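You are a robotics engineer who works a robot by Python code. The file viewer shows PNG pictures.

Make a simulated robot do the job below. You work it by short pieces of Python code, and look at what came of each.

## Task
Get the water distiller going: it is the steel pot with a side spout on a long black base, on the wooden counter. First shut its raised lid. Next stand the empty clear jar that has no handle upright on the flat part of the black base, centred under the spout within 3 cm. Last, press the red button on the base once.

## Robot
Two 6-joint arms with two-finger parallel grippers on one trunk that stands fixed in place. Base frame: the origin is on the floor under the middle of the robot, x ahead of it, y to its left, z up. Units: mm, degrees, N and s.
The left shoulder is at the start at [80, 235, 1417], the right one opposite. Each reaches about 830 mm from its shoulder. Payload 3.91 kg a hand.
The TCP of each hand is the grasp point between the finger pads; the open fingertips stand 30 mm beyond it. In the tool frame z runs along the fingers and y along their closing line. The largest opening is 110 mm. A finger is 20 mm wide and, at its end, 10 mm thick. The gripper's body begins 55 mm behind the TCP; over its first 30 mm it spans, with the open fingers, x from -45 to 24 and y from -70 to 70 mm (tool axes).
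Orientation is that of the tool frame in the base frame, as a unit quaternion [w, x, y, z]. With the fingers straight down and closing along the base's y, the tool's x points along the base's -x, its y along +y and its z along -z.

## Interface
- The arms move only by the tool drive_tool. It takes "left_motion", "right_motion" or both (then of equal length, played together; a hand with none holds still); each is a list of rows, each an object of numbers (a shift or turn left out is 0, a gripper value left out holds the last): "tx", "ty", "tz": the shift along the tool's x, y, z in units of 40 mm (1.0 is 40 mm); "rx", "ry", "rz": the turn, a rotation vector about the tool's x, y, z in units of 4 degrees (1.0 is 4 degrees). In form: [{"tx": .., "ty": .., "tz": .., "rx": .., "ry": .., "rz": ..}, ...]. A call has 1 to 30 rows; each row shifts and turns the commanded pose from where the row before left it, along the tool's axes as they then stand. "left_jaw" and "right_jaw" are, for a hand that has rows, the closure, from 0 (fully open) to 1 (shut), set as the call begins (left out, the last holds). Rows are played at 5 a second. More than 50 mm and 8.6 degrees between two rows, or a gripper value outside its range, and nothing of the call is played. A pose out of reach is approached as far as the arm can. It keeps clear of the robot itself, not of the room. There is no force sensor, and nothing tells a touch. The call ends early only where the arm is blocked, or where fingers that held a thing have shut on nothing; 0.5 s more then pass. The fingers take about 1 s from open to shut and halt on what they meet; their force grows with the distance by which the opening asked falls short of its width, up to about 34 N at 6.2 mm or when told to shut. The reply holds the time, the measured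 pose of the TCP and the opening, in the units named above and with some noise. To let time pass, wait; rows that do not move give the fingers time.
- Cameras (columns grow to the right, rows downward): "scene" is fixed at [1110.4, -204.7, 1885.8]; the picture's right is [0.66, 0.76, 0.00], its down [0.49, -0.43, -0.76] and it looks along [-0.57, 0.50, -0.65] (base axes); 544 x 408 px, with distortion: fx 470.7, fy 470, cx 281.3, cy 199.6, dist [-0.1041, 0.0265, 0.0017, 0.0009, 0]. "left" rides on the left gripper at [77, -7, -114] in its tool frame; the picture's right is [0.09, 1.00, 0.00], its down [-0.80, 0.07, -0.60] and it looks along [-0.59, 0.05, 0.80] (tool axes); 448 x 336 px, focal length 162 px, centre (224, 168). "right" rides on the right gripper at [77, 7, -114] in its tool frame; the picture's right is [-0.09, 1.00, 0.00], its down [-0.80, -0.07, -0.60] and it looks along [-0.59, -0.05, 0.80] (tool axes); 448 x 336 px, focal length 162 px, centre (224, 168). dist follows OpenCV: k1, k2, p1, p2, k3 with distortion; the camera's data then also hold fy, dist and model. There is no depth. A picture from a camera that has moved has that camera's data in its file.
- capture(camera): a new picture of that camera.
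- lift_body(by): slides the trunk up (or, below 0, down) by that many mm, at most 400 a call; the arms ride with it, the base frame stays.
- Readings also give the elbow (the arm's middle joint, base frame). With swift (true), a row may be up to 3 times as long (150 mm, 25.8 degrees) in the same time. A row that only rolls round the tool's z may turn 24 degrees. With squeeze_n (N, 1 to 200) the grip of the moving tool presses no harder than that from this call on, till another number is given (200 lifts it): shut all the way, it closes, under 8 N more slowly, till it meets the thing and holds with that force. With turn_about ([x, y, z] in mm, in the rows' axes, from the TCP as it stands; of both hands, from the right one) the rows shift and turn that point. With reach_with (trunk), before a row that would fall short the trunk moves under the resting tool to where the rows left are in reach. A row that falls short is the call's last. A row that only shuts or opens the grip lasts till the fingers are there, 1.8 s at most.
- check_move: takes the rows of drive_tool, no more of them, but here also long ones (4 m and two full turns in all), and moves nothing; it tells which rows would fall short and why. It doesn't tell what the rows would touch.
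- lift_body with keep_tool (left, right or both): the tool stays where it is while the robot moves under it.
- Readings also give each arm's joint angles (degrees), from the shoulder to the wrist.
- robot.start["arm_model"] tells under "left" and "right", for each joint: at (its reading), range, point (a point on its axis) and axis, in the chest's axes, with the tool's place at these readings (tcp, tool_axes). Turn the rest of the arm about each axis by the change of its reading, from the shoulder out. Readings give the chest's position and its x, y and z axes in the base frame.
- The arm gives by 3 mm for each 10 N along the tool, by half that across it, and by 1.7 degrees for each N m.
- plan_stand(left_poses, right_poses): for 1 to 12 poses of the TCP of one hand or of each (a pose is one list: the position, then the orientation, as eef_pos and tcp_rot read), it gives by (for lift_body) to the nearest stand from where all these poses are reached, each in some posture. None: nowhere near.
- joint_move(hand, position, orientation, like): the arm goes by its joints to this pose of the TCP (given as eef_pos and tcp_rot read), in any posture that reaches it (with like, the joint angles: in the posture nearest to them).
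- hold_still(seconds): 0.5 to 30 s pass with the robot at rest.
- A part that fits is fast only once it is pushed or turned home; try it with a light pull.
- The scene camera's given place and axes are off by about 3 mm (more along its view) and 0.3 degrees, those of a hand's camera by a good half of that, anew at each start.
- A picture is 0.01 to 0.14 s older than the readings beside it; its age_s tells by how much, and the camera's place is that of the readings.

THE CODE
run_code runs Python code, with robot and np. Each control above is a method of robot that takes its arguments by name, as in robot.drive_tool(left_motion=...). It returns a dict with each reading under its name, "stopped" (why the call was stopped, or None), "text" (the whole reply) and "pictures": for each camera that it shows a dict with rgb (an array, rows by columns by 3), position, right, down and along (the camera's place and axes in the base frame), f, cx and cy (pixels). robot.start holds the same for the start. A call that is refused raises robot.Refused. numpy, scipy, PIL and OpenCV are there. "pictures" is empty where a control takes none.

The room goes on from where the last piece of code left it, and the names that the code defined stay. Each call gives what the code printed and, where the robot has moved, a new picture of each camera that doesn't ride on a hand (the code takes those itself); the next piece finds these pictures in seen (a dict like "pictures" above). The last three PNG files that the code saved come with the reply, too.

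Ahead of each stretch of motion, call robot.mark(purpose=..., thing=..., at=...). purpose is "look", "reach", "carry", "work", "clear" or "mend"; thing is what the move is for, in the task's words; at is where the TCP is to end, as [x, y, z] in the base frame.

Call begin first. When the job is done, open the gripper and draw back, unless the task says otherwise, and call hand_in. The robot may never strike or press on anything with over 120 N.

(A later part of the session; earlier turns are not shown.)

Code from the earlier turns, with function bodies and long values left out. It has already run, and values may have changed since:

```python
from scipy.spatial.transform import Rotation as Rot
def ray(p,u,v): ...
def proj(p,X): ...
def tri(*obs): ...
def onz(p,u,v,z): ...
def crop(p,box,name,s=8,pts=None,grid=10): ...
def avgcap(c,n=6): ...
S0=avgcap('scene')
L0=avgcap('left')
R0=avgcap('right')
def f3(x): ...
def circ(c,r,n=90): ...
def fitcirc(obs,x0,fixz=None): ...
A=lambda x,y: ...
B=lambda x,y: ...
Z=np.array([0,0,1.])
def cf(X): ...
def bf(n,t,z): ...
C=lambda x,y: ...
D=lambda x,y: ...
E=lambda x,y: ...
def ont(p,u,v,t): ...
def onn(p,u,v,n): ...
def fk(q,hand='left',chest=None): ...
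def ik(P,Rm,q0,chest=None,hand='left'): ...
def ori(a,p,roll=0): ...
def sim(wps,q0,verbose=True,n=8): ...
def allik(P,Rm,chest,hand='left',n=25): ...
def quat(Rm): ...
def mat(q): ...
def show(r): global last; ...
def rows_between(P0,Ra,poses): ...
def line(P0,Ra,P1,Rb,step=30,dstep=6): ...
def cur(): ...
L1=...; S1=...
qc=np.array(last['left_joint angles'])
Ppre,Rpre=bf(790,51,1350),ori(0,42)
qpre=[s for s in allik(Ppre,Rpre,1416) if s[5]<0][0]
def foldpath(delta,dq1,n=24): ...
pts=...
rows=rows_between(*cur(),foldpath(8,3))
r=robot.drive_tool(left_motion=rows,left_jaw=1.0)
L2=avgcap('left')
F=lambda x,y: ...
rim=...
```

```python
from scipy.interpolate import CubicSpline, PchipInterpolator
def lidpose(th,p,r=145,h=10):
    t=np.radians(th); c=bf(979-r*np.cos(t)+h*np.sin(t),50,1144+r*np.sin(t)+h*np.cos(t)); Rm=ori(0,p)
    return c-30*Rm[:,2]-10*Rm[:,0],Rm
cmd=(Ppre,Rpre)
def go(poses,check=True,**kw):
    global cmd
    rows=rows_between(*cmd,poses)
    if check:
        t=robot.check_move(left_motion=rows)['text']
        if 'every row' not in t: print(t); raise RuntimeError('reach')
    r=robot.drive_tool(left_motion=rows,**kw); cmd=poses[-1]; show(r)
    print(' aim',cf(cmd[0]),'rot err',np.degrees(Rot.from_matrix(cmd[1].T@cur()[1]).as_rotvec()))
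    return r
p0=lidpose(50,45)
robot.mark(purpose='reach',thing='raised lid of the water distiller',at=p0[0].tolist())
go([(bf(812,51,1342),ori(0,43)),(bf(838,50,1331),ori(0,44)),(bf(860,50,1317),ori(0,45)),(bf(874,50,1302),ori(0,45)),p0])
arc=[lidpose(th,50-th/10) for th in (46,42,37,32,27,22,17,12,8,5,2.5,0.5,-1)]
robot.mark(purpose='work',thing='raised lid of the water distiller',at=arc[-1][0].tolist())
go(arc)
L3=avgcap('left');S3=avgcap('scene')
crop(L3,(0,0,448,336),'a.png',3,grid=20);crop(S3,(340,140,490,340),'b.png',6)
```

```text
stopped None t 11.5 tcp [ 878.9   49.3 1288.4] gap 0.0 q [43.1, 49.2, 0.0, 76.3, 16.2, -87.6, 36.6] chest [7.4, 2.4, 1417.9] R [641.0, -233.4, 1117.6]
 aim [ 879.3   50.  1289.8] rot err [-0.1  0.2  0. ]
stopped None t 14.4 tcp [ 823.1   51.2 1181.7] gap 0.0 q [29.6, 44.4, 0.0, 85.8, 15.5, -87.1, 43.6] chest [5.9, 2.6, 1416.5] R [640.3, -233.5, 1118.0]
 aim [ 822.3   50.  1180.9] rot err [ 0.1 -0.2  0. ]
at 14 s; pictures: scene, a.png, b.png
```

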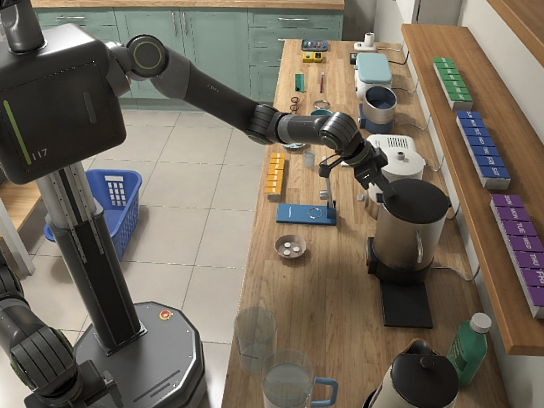

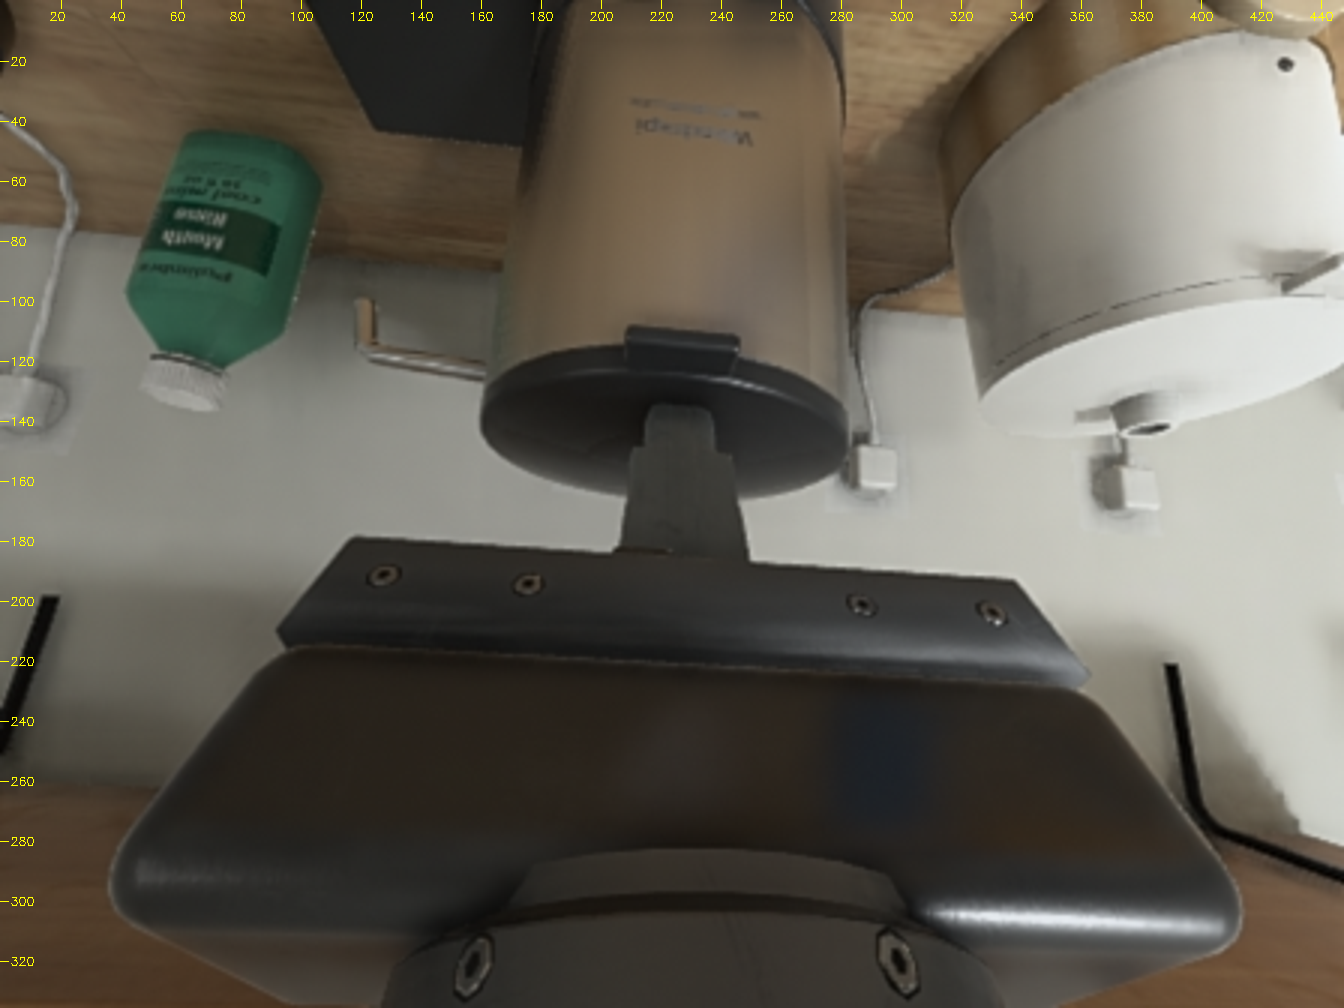

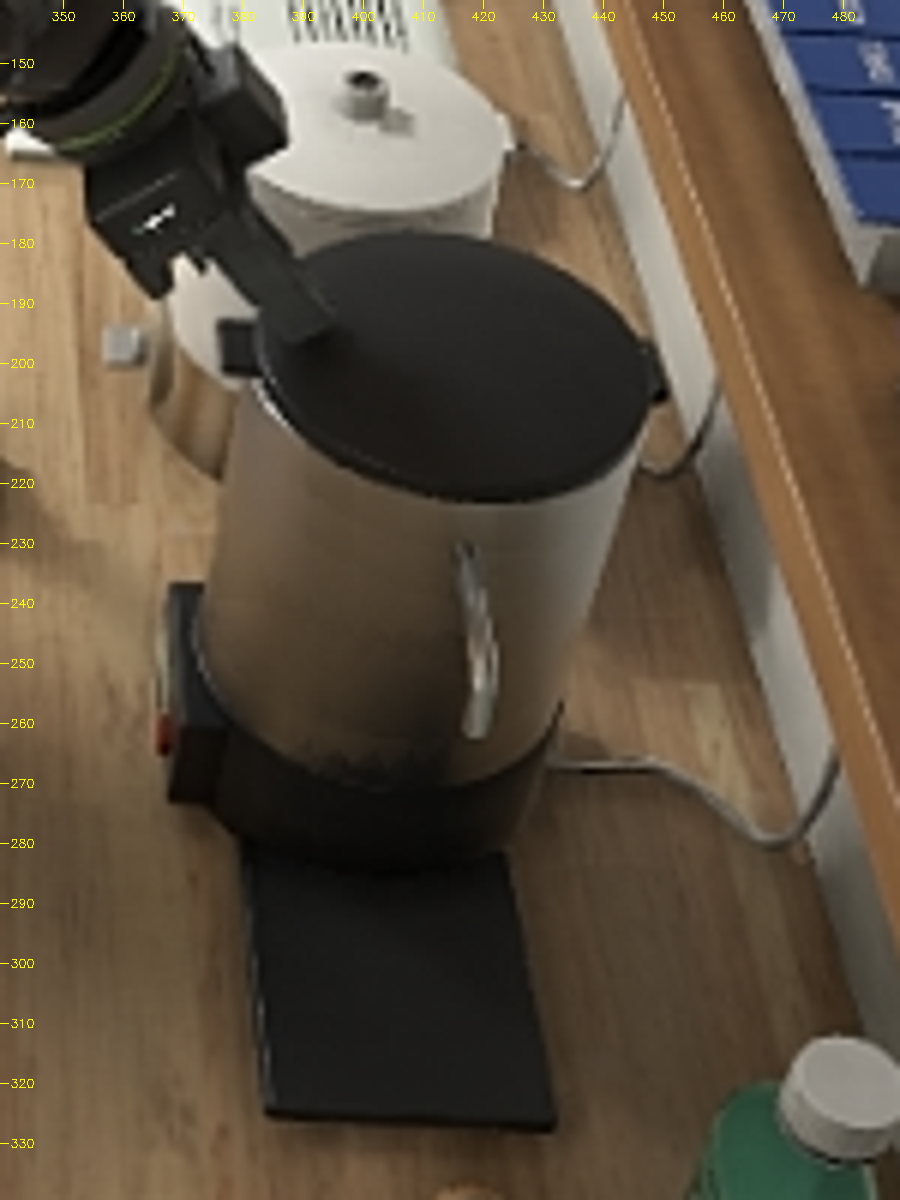

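```python
crop(L3,(110,85,295,175),'a.png',7,circ(rim[0][:3],77.5))
for n,o in [('spout bend',[(S0,*A(485,675)),(L2,*F(437,57)),(L3,*F(368,352))]),('spout bend LL',[(L2,*F(437,57)),(L3,*F(368,352))]),('spout tip',[(S0,*A(476,728)),(L3,*F(365,303))]),('plate corner',[(S0,*A(557,1121)),(L3,*F(372,130))]),('tab near',[(S3,*A(223,366)),(L3,*F(625,335))]),('tab far',[(S3,*A(220,318)),(L3,*F(740,345))])]:
    k=tri(*o);print(n,cf(k[0]),k[1])
print(cf(onn(L3,*F(365,298),895)),cf(onn(L3,*F(365,303),900)))
for i in range(4): print(cf(robot.capture(camera='left')['pictures']['left']['position']), cf(cmd[0]+cmd[1]@np.array([77,-7,-114])))
```

```text
spout bend [ 900.3  189.2 1109.7] [2.3, 1.1, 1.2]
spout bend LL [ 899.4  189.6 1109.1] [0.1, 0.1]
spout tip [ 900.6  194.7 1085.8] [2.6, 2.6]
plate corner [957.4 254.6 920.1] [2.2, 2.2]
tab near [ 807.1   64.1 1149.7] [2.7, 2.7]
tab far [ 809.    32.6 1148.4] [2.8, 2.8]
[ 895.   193.7 1084.2] [ 900.   196.5 1083.5]
[ 689.6   55.8 1221.4] [ 690.1   57.  1219. ]
[ 689.6   55.8 1221.4] [ 690.1   57.  1219. ]
[ 689.6   55.8 1221.4] [ 690.1   57.  1219. ]
[ 689.6   55.8 1221.4] [ 690.1   57.  1219. ]
at 14 s; pictures: a.png
```

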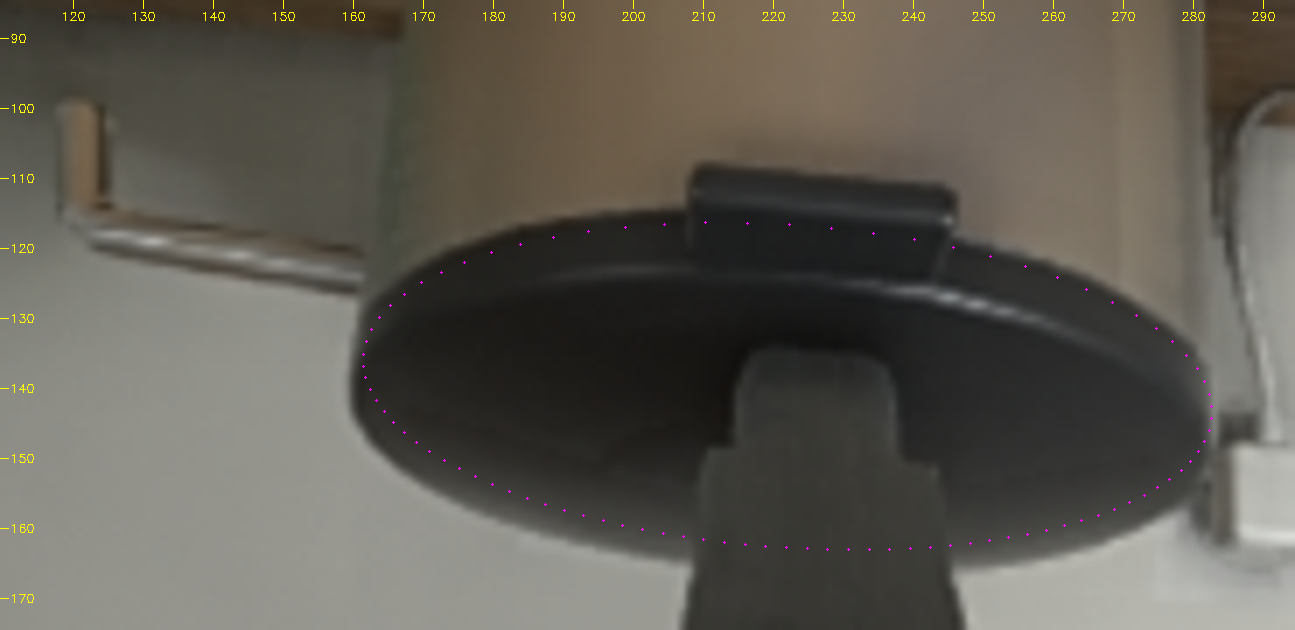

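```python
def smooth(keys,step=34,dstep=6,ease=True):
    # keys: rows of (n,t,z,a,p); flowing path through them
    K=np.array(keys,float); d=np.diff(K,axis=0)
    w=np.maximum(np.linalg.norm(d[:,:3],axis=1)/step,np.linalg.norm(d[:,3:],axis=1)/dstep); u=np.r_[0,np.cumsum(w)]
    f=PchipInterpolator(u,K); n=int(np.ceil(u[-1]))+(1 if ease else 0)
    v=np.ones(n)
    if ease and n>2: v[0]=v[-1]=.5
    return [(bf(*k[:3]),ori(*k[3:])) for k in f(np.cumsum(v)/v.sum()*u[-1])]
DZ=110
path=smooth([(822.3,50,1180.9,0,50.1),(800,53,1212,0,49),(700,110,1215,-15,40),(570,210,1170,-45,26),(489,269,1020+DZ,-60,20)])
print(len(path))
robot.mark(purpose='reach',thing='empty clear jar without a handle',at=bf(489,269,1020).tolist())
go(path,left_jaw=0.0)
r=robot.lift_body(by=-DZ);show(r)
cmd=(cmd[0]-DZ*Z,cmd[1])
L4=avgcap('left');S4=avgcap('scene')
jar=np.r_[circ(bf(544,364,1054.7),45.6,40),circ(bf(544,364,908),44,40)]
crop(L4,(0,0,448,336),'a.png',3,jar,grid=20);crop(S4,(150,170,490,408),'b.png',4,jar,grid=20)
```

```text
15
stopped None t 18.0 tcp [ 488.7  269.4 1129.1] gap 110.0 q [-0.6, -8.6, 0.0, 120.3, 13.9, -52.7, -21.8] chest [5.6, -0.5, 1417.0] R [641.2, -234.7, 1116.2]
 aim [ 489.  269. 1130.] rot err [ 0.  -0.2 -0.1]
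stopped None t 19.9 tcp [ 488.8  269.  1022.2] gap 110.0 q [-0.4, -8.5, 0.0, 120.6, 13.8, -53.1, -21.6] chest [5.4, -0.2, 1305.4] R [641.3, -236.4, 1007.8]
at 20 s; pictures: scene, a.png, b.png
```

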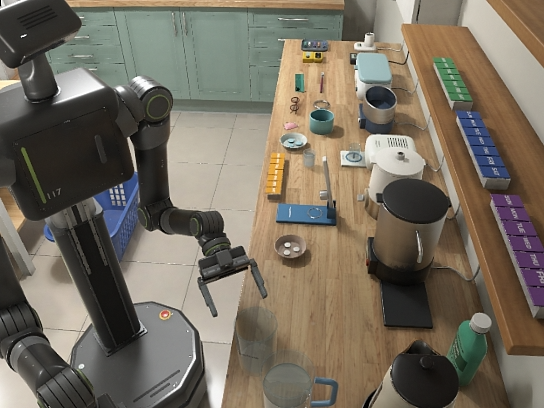

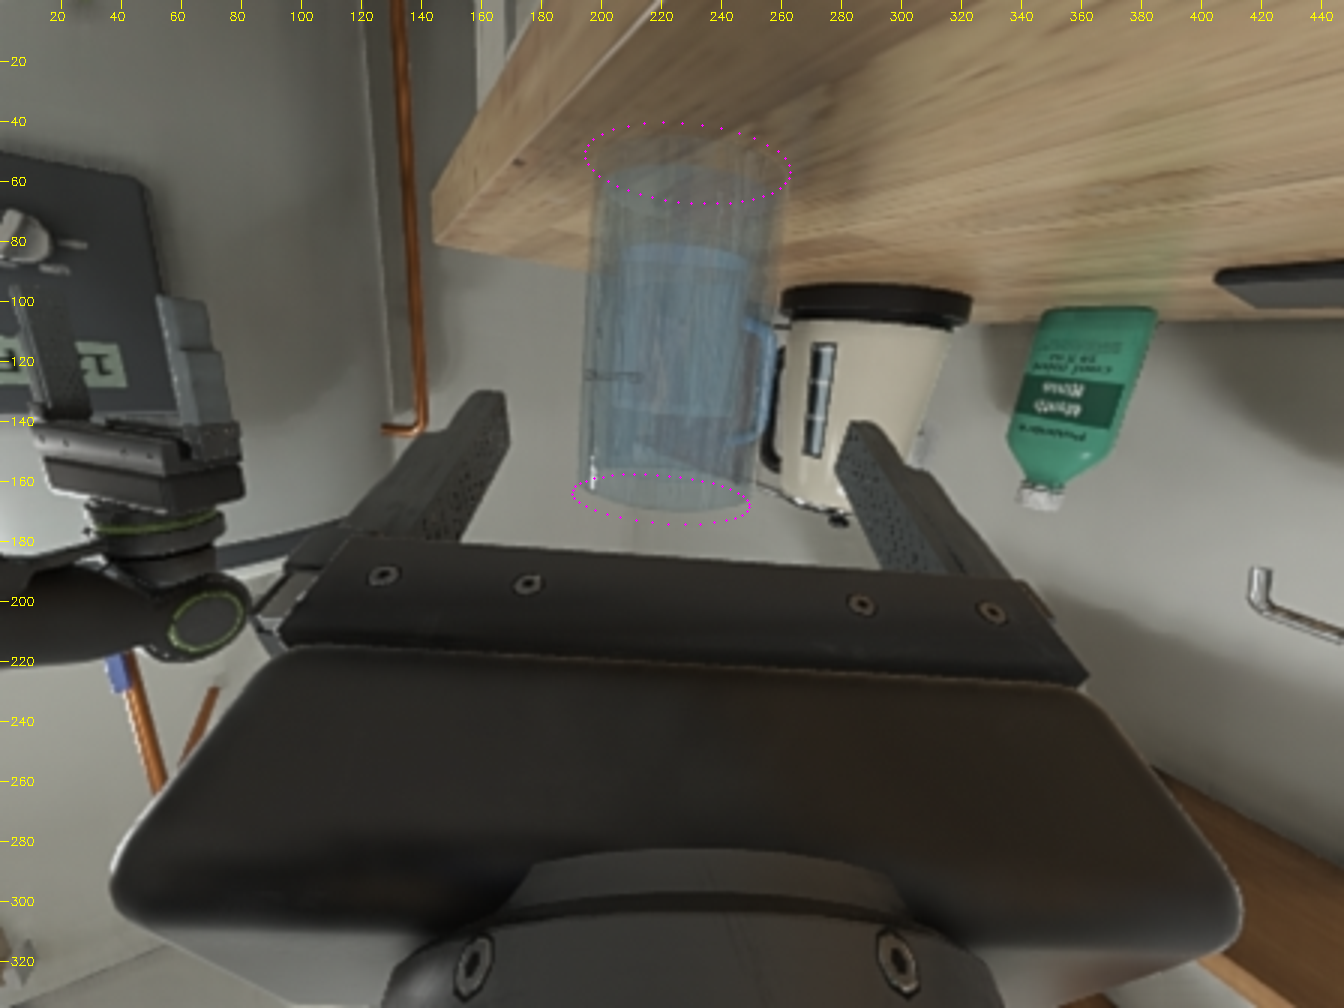

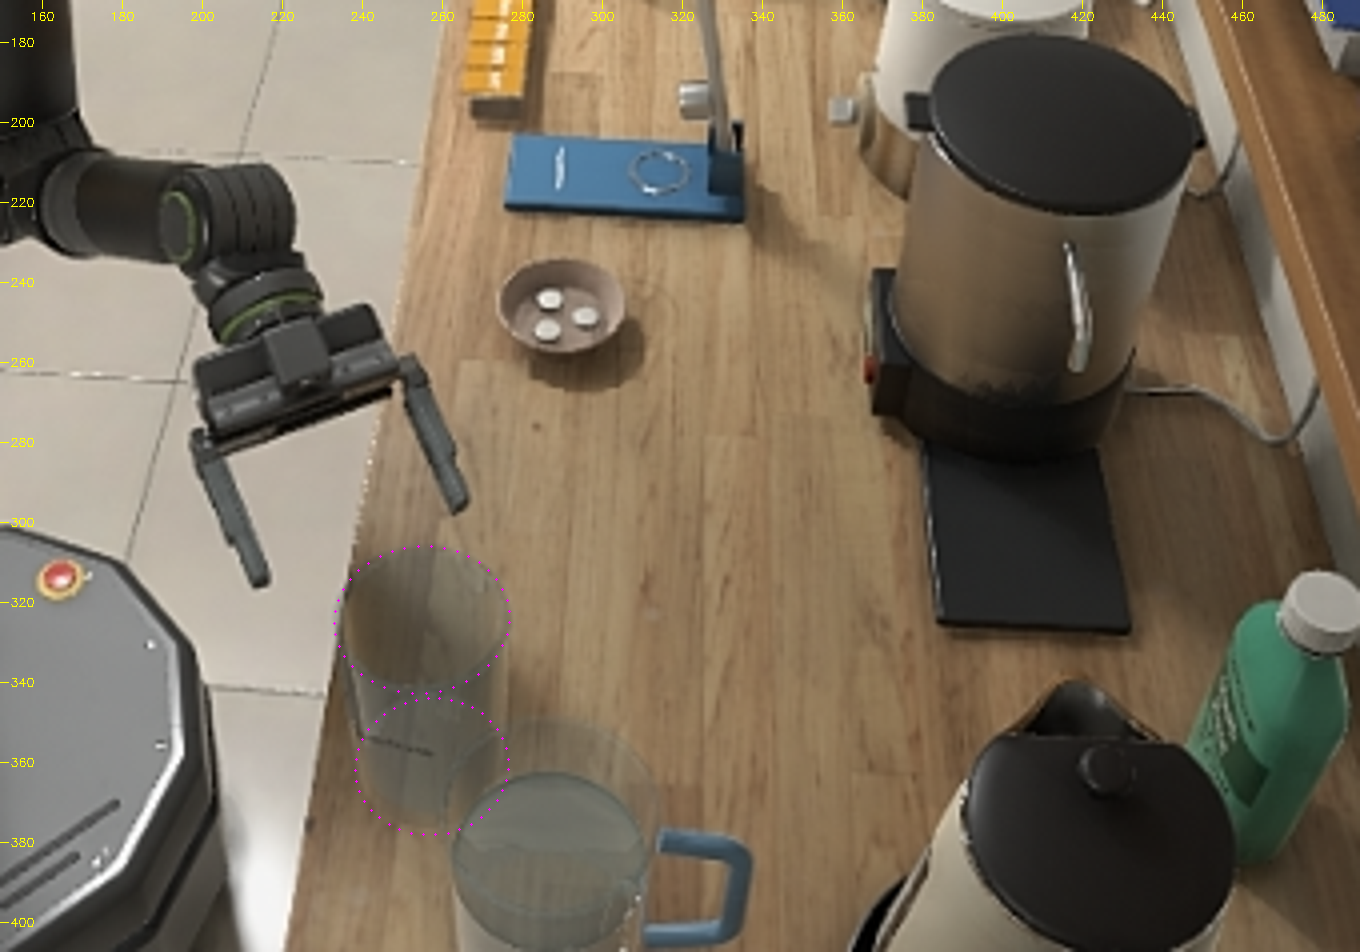

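```python
crop(L4,(175,30,285,185),'a.png',7);crop(L4,(388,70,448,220),'b.png',7)
jt=fitcirc([(S0,[C(150,285),C(180,200),C(250,148),C(330,132),C(420,152),C(480,205),C(502,270),C(480,345),C(410,405),C(320,425),C(230,405),C(170,350)]),(L4,[F(576,484),F(755,496),F(660,511),F(610,503),F(715,510),F(665,467)])],[640,130,1050,45]);print('jar top',jt,cf(jt[0][:3]))
k=tri((S0,227,375),(R0,385.3,78),(L0,124.5,133.2),(L4,*F(519,162)));print('knot',cf(k[0]),k[1])
k=tri((S0,*A(268,1106)),(L4,*F(1215,281)));print('plate corner top',cf(k[0]),k[1]); print('bottom',cf(onn(L4,*F(1217,270),cf(k[0])[0])))
k=tri((L3,*F(365,300)),(L4,*F(1260,569)));print('spout tip',cf(k[0]),k[1])
print(cf(L4['position']),cf(cmd[0]+cmd[1]@np.array([77,-7,-114])))
```

```text
jar top (array([ 638.4,  131.9, 1048.2,   45.7]), array([0.1, 0.3, 0.3, 0.2, 0.3, 0.3, 0.4, 0.2, 0. , 0.1, 0. , 0.1, 0.2,
       0.5, 0.1, 0.2, 0.6, 0.3])) [ 543.7  359.7 1048.2]
knot [481.2 408.  908.8] [2.8, 3.2, 0.9, 2.1]
plate corner top [841.8 253.3 918.3] [2.0, 2.0]
bottom [841.8 255.8 911.1]
spout tip [ 898.1  196.7 1083.7] [1.2, 1.2]
[415.8 156.2 987.3] [416.2 156.9 986.6]
at 20 s; pictures: a.png, b.png
```

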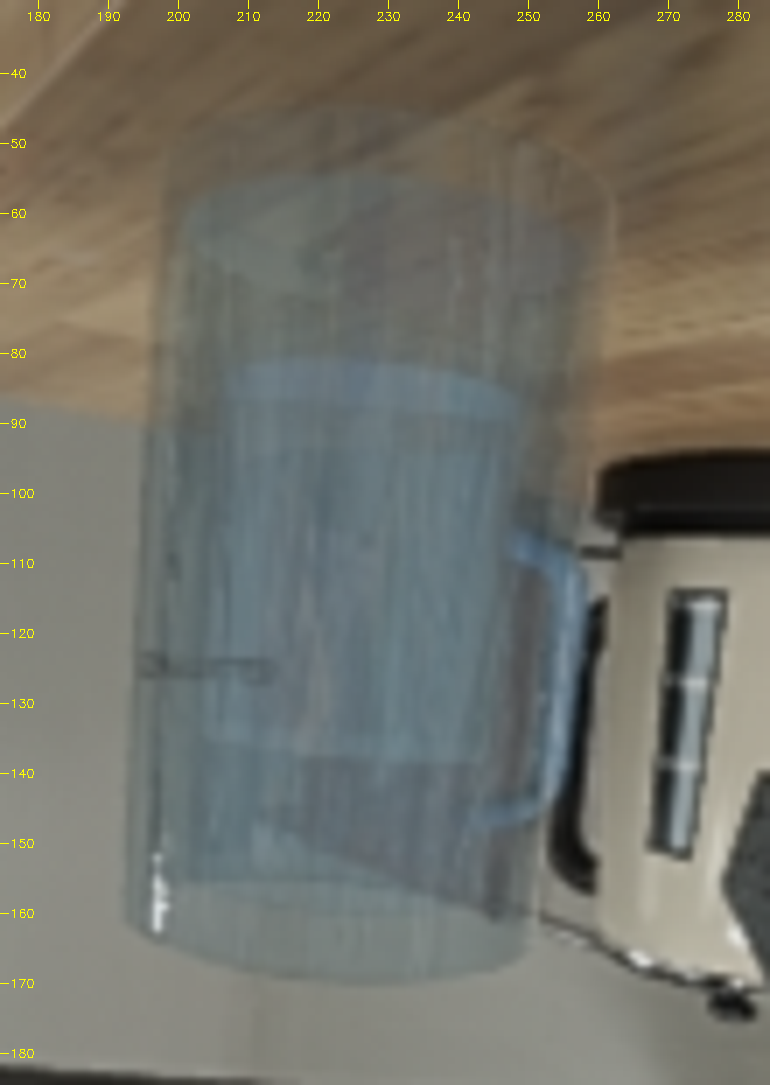

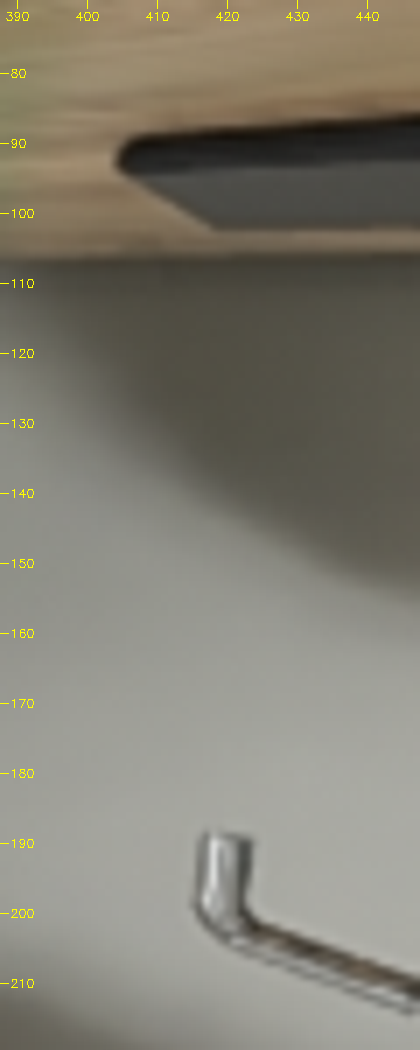

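```python
G=(539,351.5,1013,-60,20)
robot.mark(purpose='reach',thing='empty clear jar without a handle',at=bf(*G[:3]).tolist())
go(smooth([(489,269,1020,-60,20),G],step=24))
r=go([cmd],left_jaw=1.0,squeeze_n=28)
L5=avgcap('left');S5=avgcap('scene')
jar=np.r_[circ(bf(544,360,1048),45.6,40),circ(bf(544,360,911),42,40)]
crop(L5,(0,0,448,336),'a.png',3,jar,grid=20);crop(S5,(150,170,490,408),'b.png',4,jar,grid=20)
```

```text
stopped None t 22.1 tcp [ 540.2  353.4 1013.5] gap 110.0 q [14.1, -6.3, 0.0, 102.1, 10.0, -47.0, -15.5] chest [5.9, 0.4, 1306.7] R [641.3, -235.7, 1005.8]
 aim [ 539.   351.5 1013. ] rot err [ 0.  -0.2 -0.1]
stopped None t 23.5 tcp [ 540.4  353.7 1013.9] gap 88.9 q [14.2, -6.2, 0.0, 102.1, 9.9, -47.2, -15.4] chest [5.4, 0.3, 1306.8] R [640.9, -235.9, 1006.0]
 aim [ 539.   351.5 1013. ] rot err [-0.1  0.1 -0.1]
at 24 s; pictures: scene, a.png, b.png
```

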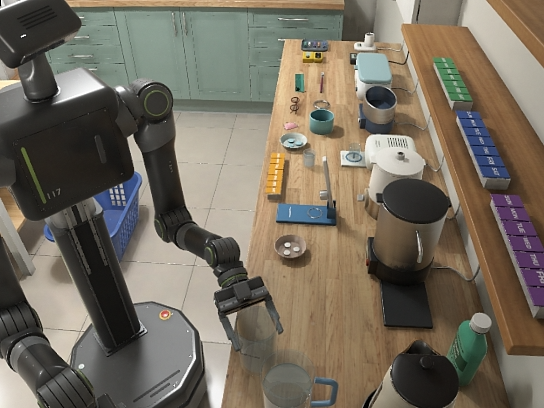

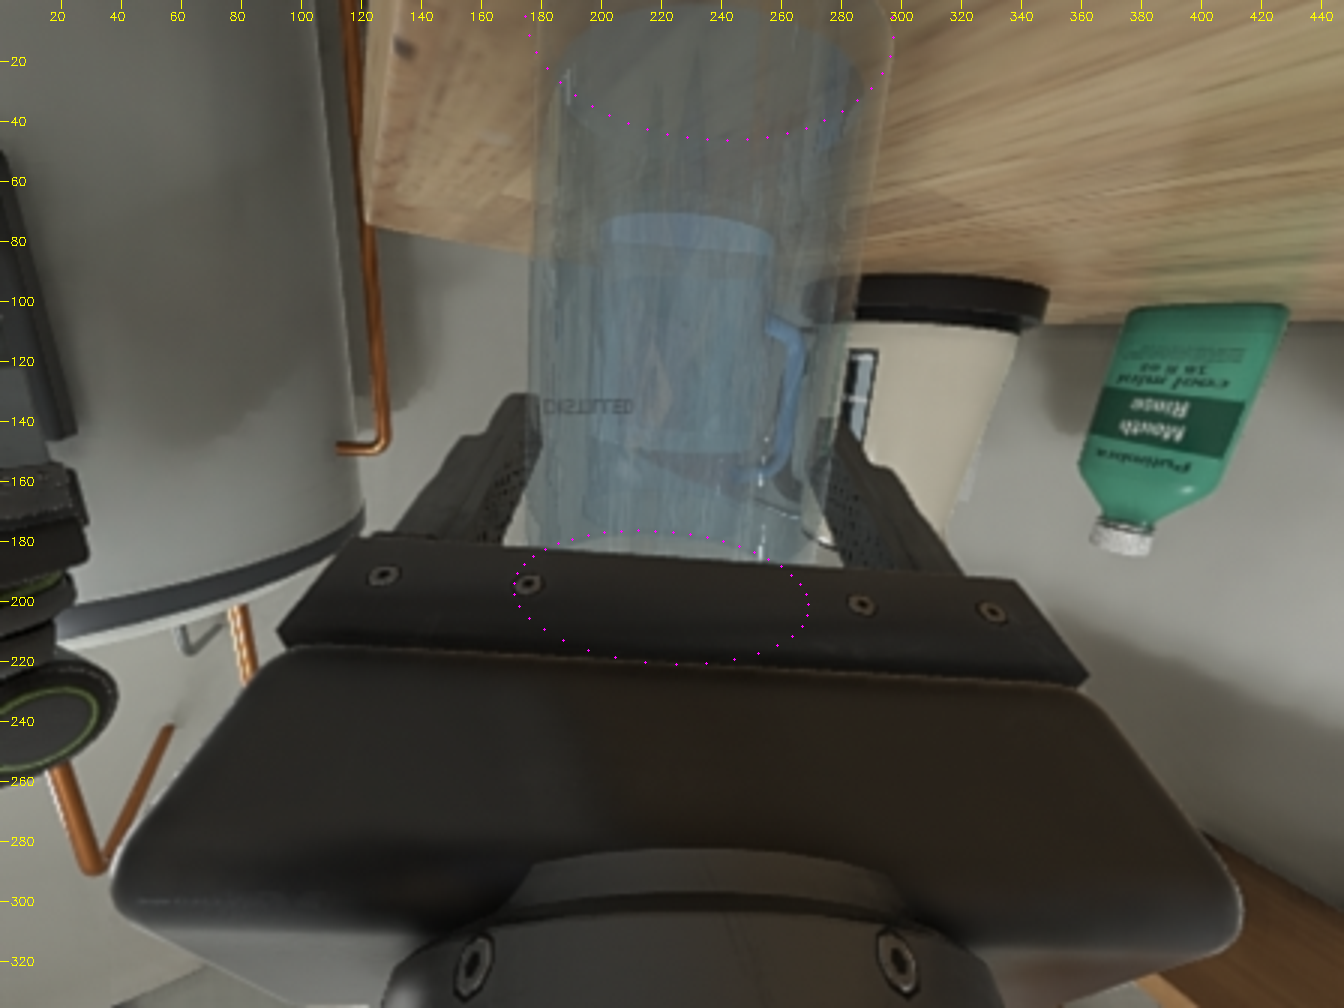

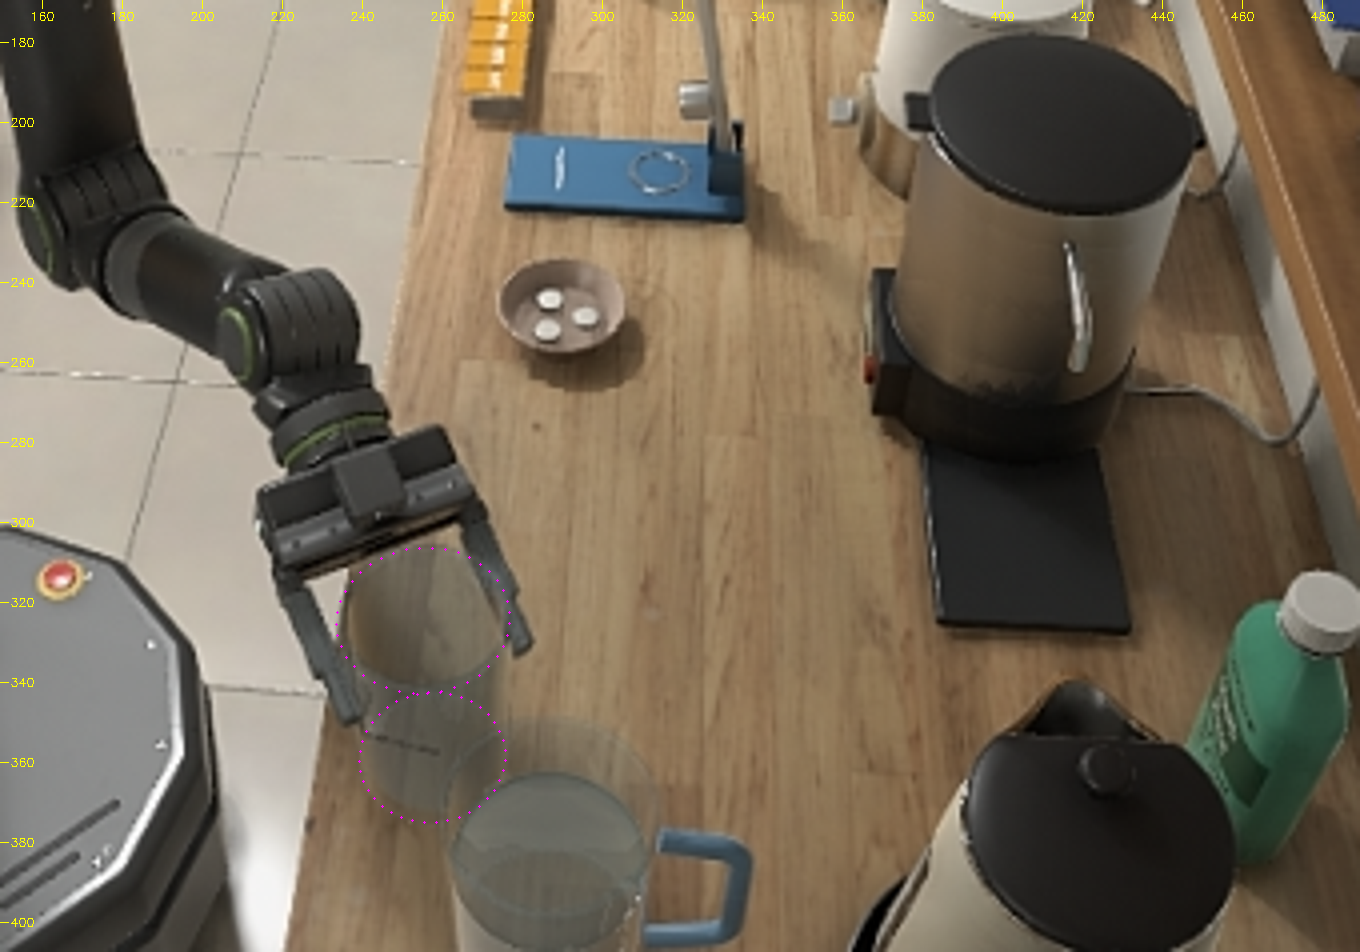

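```python
PP=(780,212,1035,6,20)
path=smooth([G,(540,348,1036,-60,20),(585,300,1052,-44,20),(690,235,1048,-12,20),PP],step=28,dstep=5.5)
print(len(path), robot.check_move(left_motion=rows_between(*cmd,path+smooth([PP,(891,202,1033,6,20),(891,202,1020,6,20)])))['text'])
robot.mark(purpose='carry',thing='empty clear jar without a handle',at=bf(891,201,1021).tolist())
go(path)
def jarpts(h=7.5):
    P,Rm=cur(); d=Rm[:,2]*[1,1,0]; d/=np.linalg.norm(d); c=P+h*d
    return np.r_[circ(c+34*Z,45.6,40),circ(c-103*Z,42,40)]
L6=avgcap('left');S6=avgcap('scene')
crop(L6,(0,0,448,336),'a.png',3,jarpts(),grid=20);crop(S6,(270,170,490,350),'b.png',6,jarpts(),grid=20)
```

```text
14 every row is in reach
stopped None t 27.4 tcp [ 781.   213.1 1033.8] gap 88.9 q [34.1, 11.6, 0.0, 74.0, -45.6, -66.6, 60.1] chest [7.3, -0.4, 1306.3] R [640.9, -234.7, 1007.2]
 aim [ 780.  212. 1035.] rot err [0.3 0.3 0. ]
at 27 s; pictures: scene, a.png, b.png
```

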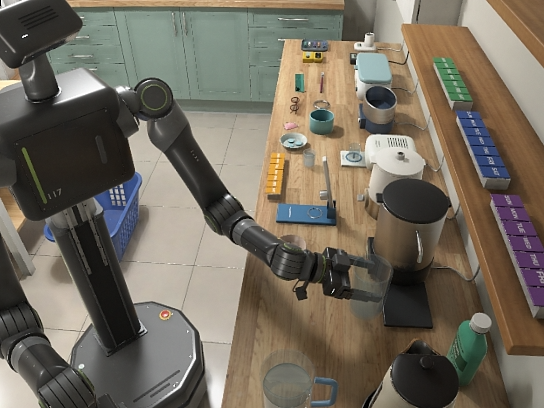

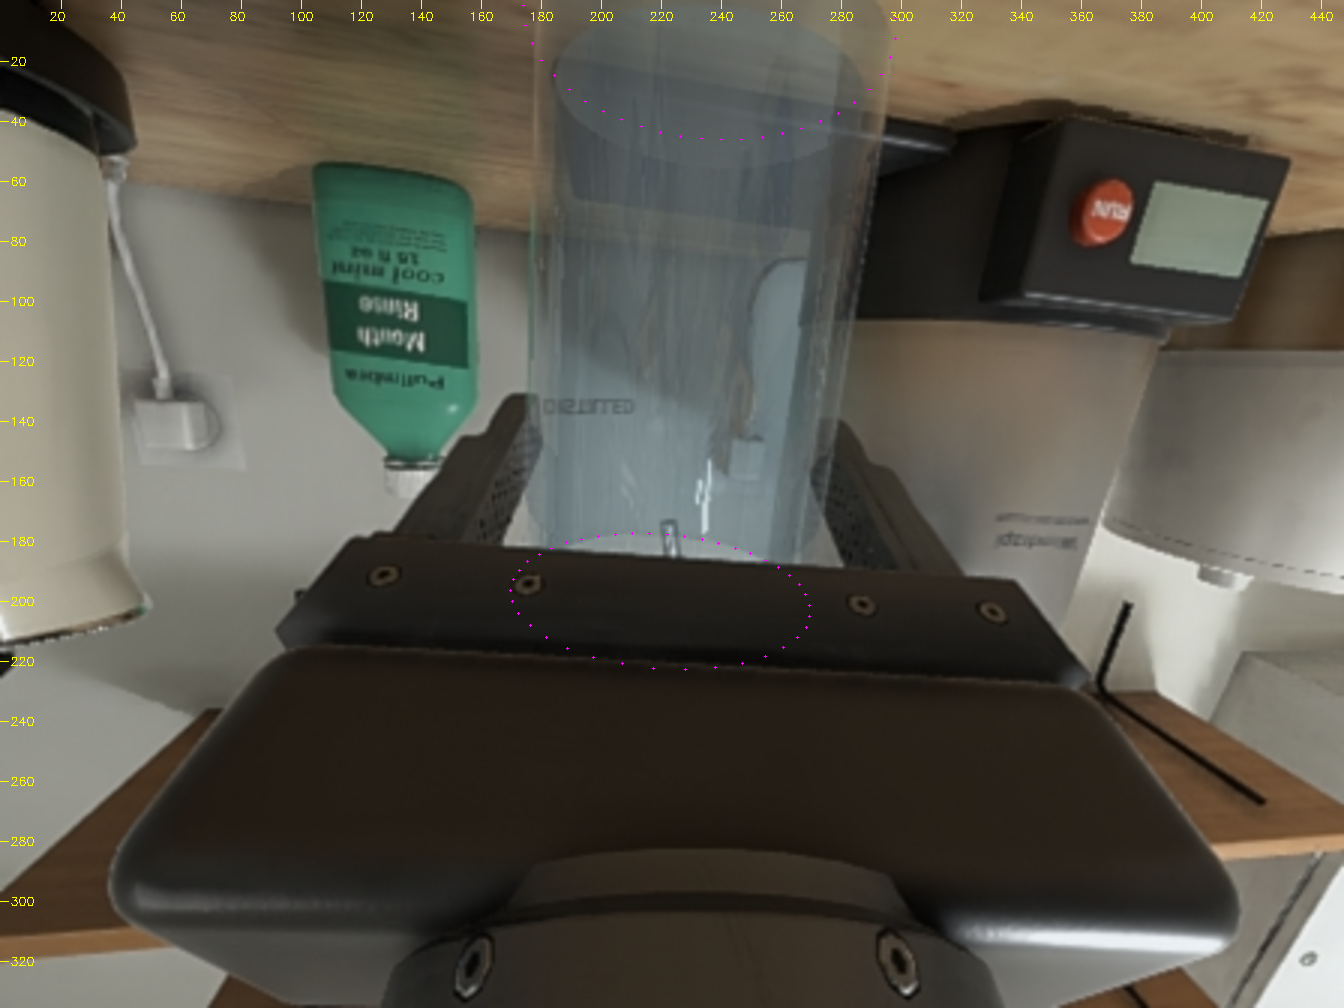

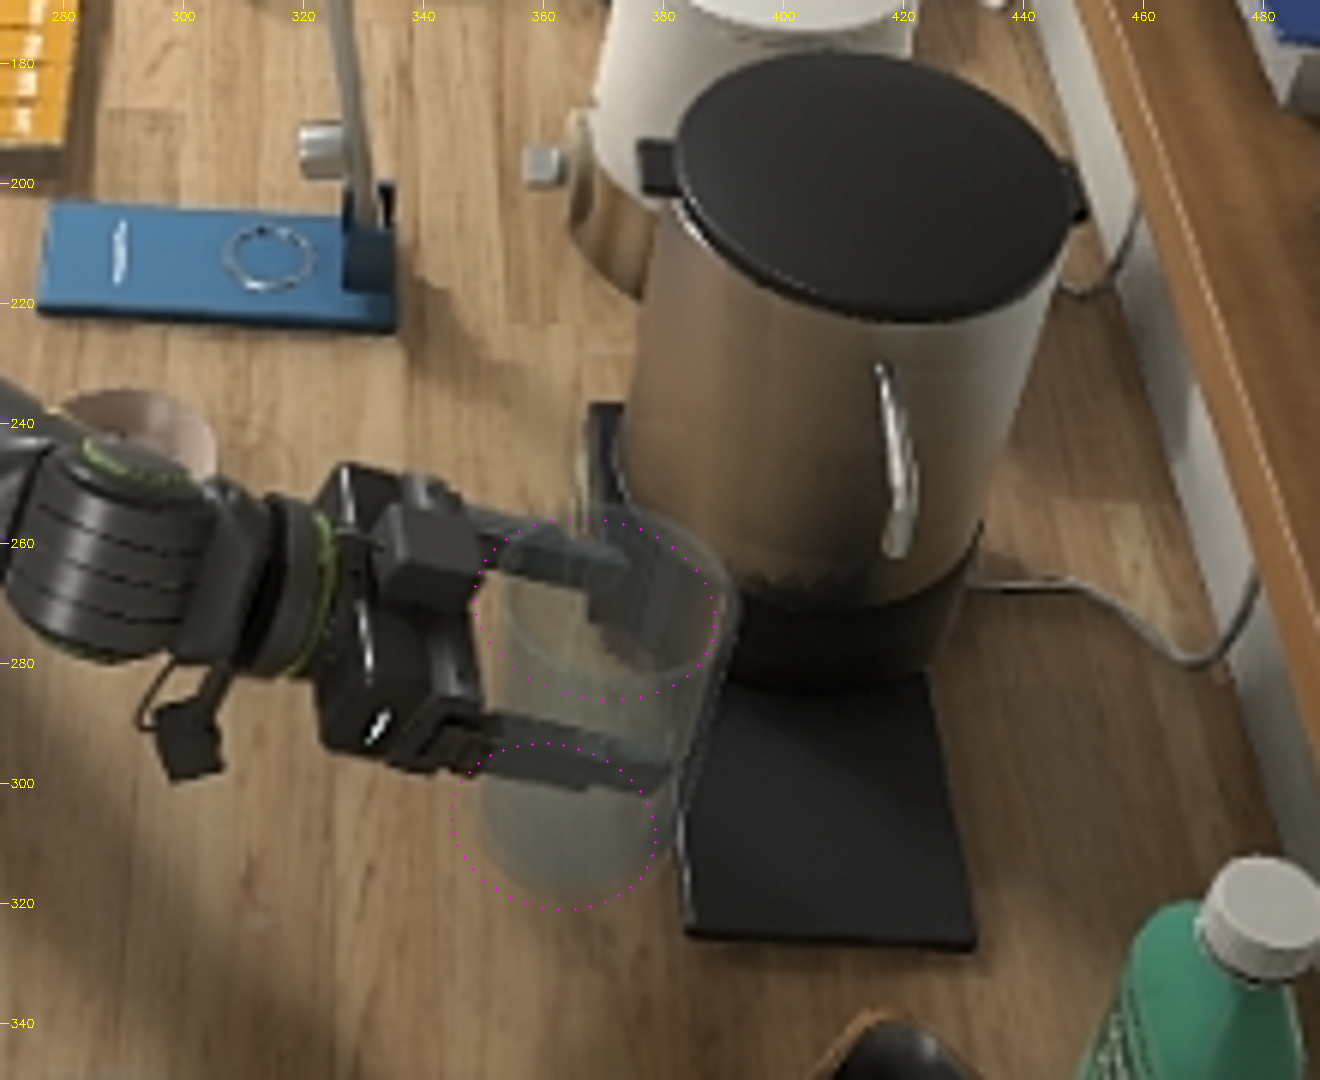

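```python
k=tri((L3,*F(365,300)),(L4,*F(1260,569)),(L6,*F(669,522)));print('spout tip',cf(k[0]),k[1]);spout=cf(k[0])
k=tri((L6,*F(1109,211)),(L0,*B(407,297)),(S0,*A(158,735)));print('button',cf(k[0]),k[1])
PL=(886,199.5,1021,6,20)
robot.mark(purpose='carry',thing='empty clear jar without a handle',at=bf(*PL[:3]).tolist())
path=smooth([PP,(884,199.7,1034,6,20)],step=22)+[(bf(886,199.5,z),ori(6,20)) for z in (1029,1024.5,1022,1021)]
go(path)
L7=avgcap('left');S7=avgcap('scene')
crop(L7,(0,0,448,336),'a.png',3,jarpts(12),grid=20);crop(S7,(270,170,490,350),'b.png',6,grid=20)
```

```text
spout tip [ 897.5  196.1 1083.7] [0.9, 1.7, 0.8]
button [804.3  75.9 943.5] [0.8, 2.0, 2.4]
stopped None t 29.5 tcp [ 888.3  200.9 1023.8] gap 88.9 q [47.3, 20.1, 0.0, 42.7, -44.6, -50.4, 71.2] chest [6.1, 0.5, 1307.0] R [640.6, -234.4, 1006.7]
 aim [ 886.   199.5 1021. ] rot err [ 0.4 -0.1  0.1]
at 30 s; pictures: scene, a.png, b.png
```

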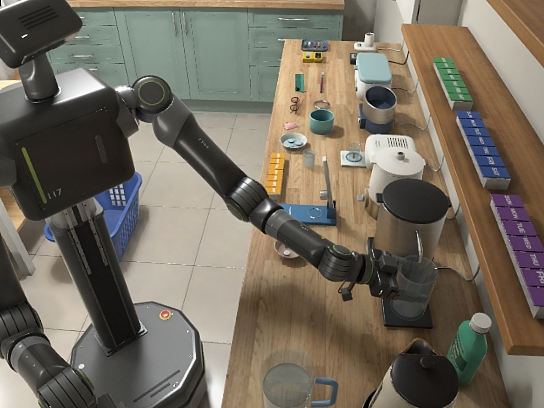

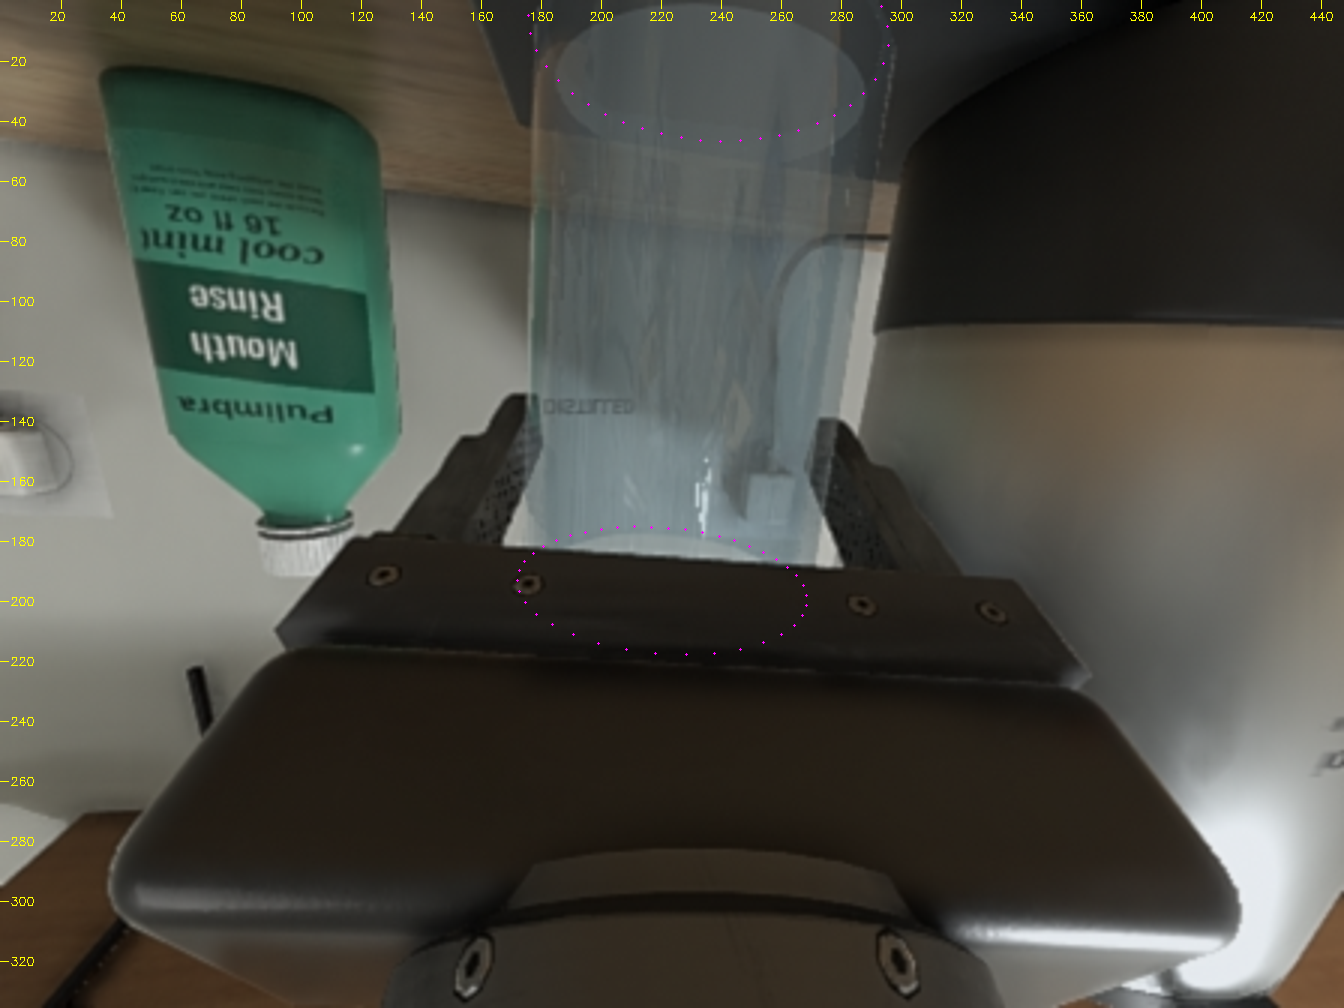

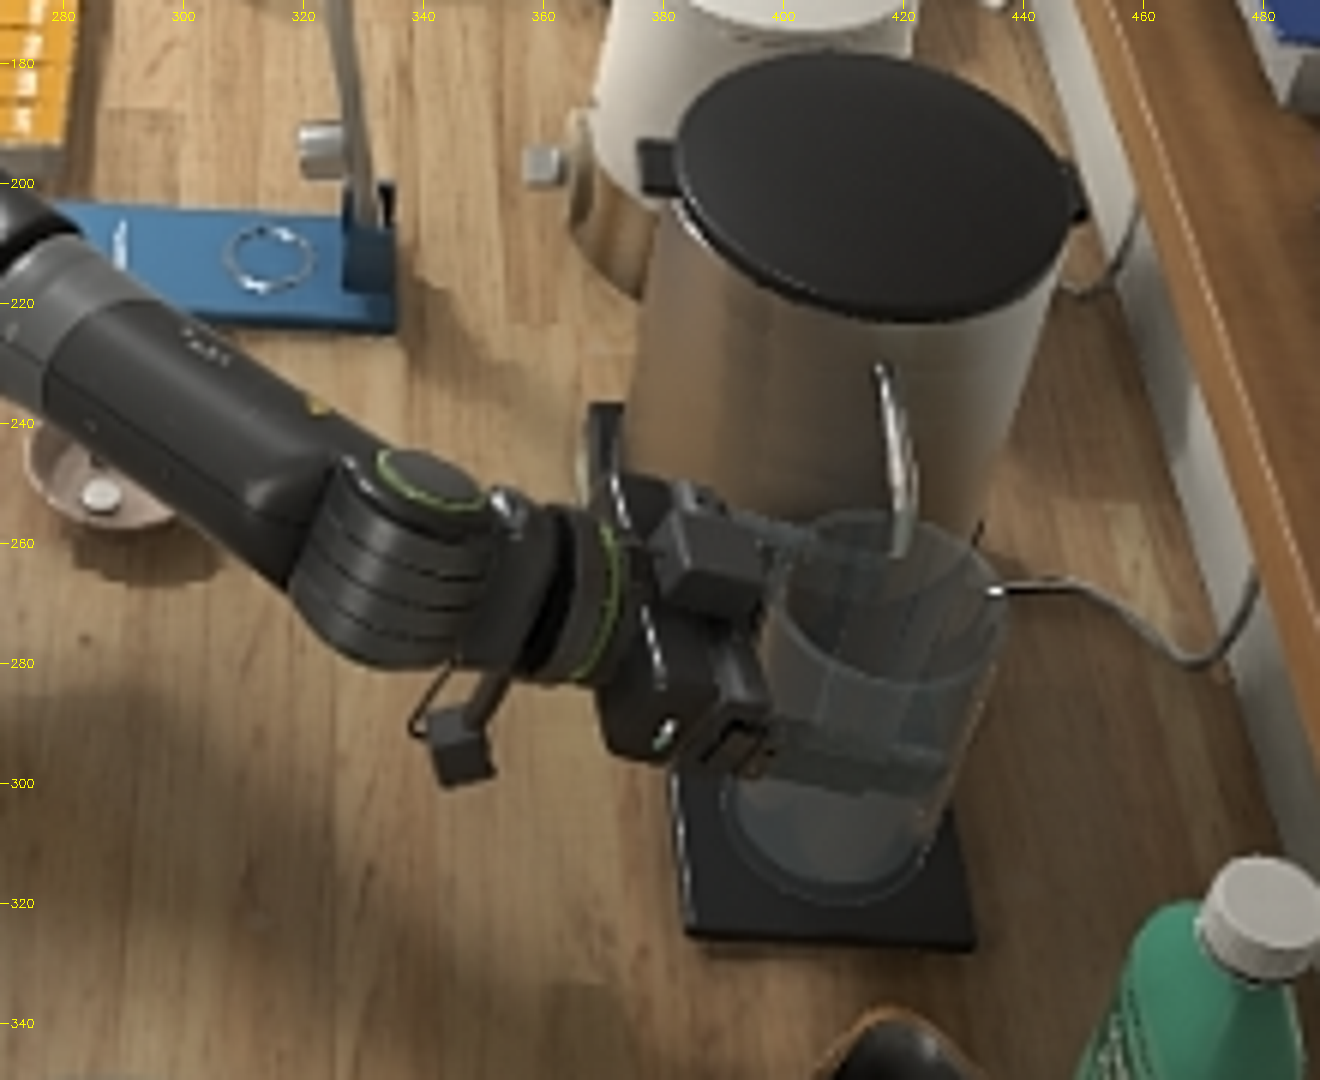

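```python
BK=(795,209,1024,6,20)
robot.mark(purpose='clear',thing='empty clear jar without a handle',at=bf(*BK[:3]).tolist())
r=go([cmd],left_jaw=0.055)
assert r['left_finger_gap']>100
go(smooth([PL,BK],step=25))
PB=(745,75,957,0,42)
robot.mark(purpose='reach',thing='red button on the base',at=bf(*PB[:3]).tolist())
go(smooth([BK,(762,185,1018,5,25),(745,115,985,2,37),PB],step=28),left_jaw=1.0,squeeze_n=200)
L8=avgcap('left');S8=avgcap('scene')
crop(L8,(0,0,448,336),'a.png',3,[bf(804.3,75.9,943.5)],grid=20);crop(S8,(270,170,490,350),'b.png',6,grid=20)
```

```text
stopped None t 31.3 tcp [ 885.8  197.9 1020.6] gap 103.8 q [46.6, 20.0, 0.0, 43.6, -44.4, -50.6, 71.0] chest [6.9, 1.1, 1305.9] R [641.0, -234.0, 1006.7]
 aim [ 886.   199.5 1021. ] rot err [0.2 0.1 0. ]
stopped None t 33.2 tcp [ 795.7  209.6 1024.9] gap 103.8 q [34.8, 12.9, 0.0, 70.2, -45.5, -64.1, 62.2] chest [6.6, 0.8, 1305.9] R [641.2, -234.8, 1008.2]
 aim [ 795.  209. 1024.] rot err [ 0.2 -0.   0.1]
stopped None t 35.3 tcp [746.1  75.3 956.2] gap 0.2 q [15.3, 27.6, 0.0, 93.7, -7.9, -75.7, 49.7] chest [6.3, 0.9, 1306.6] R [641.2, -234.5, 1008.2]
 aim [745.  75. 957.] rot err [ 0.1 -0.2 -0.1]
at 35 s; pictures: scene, a.png, b.png
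```

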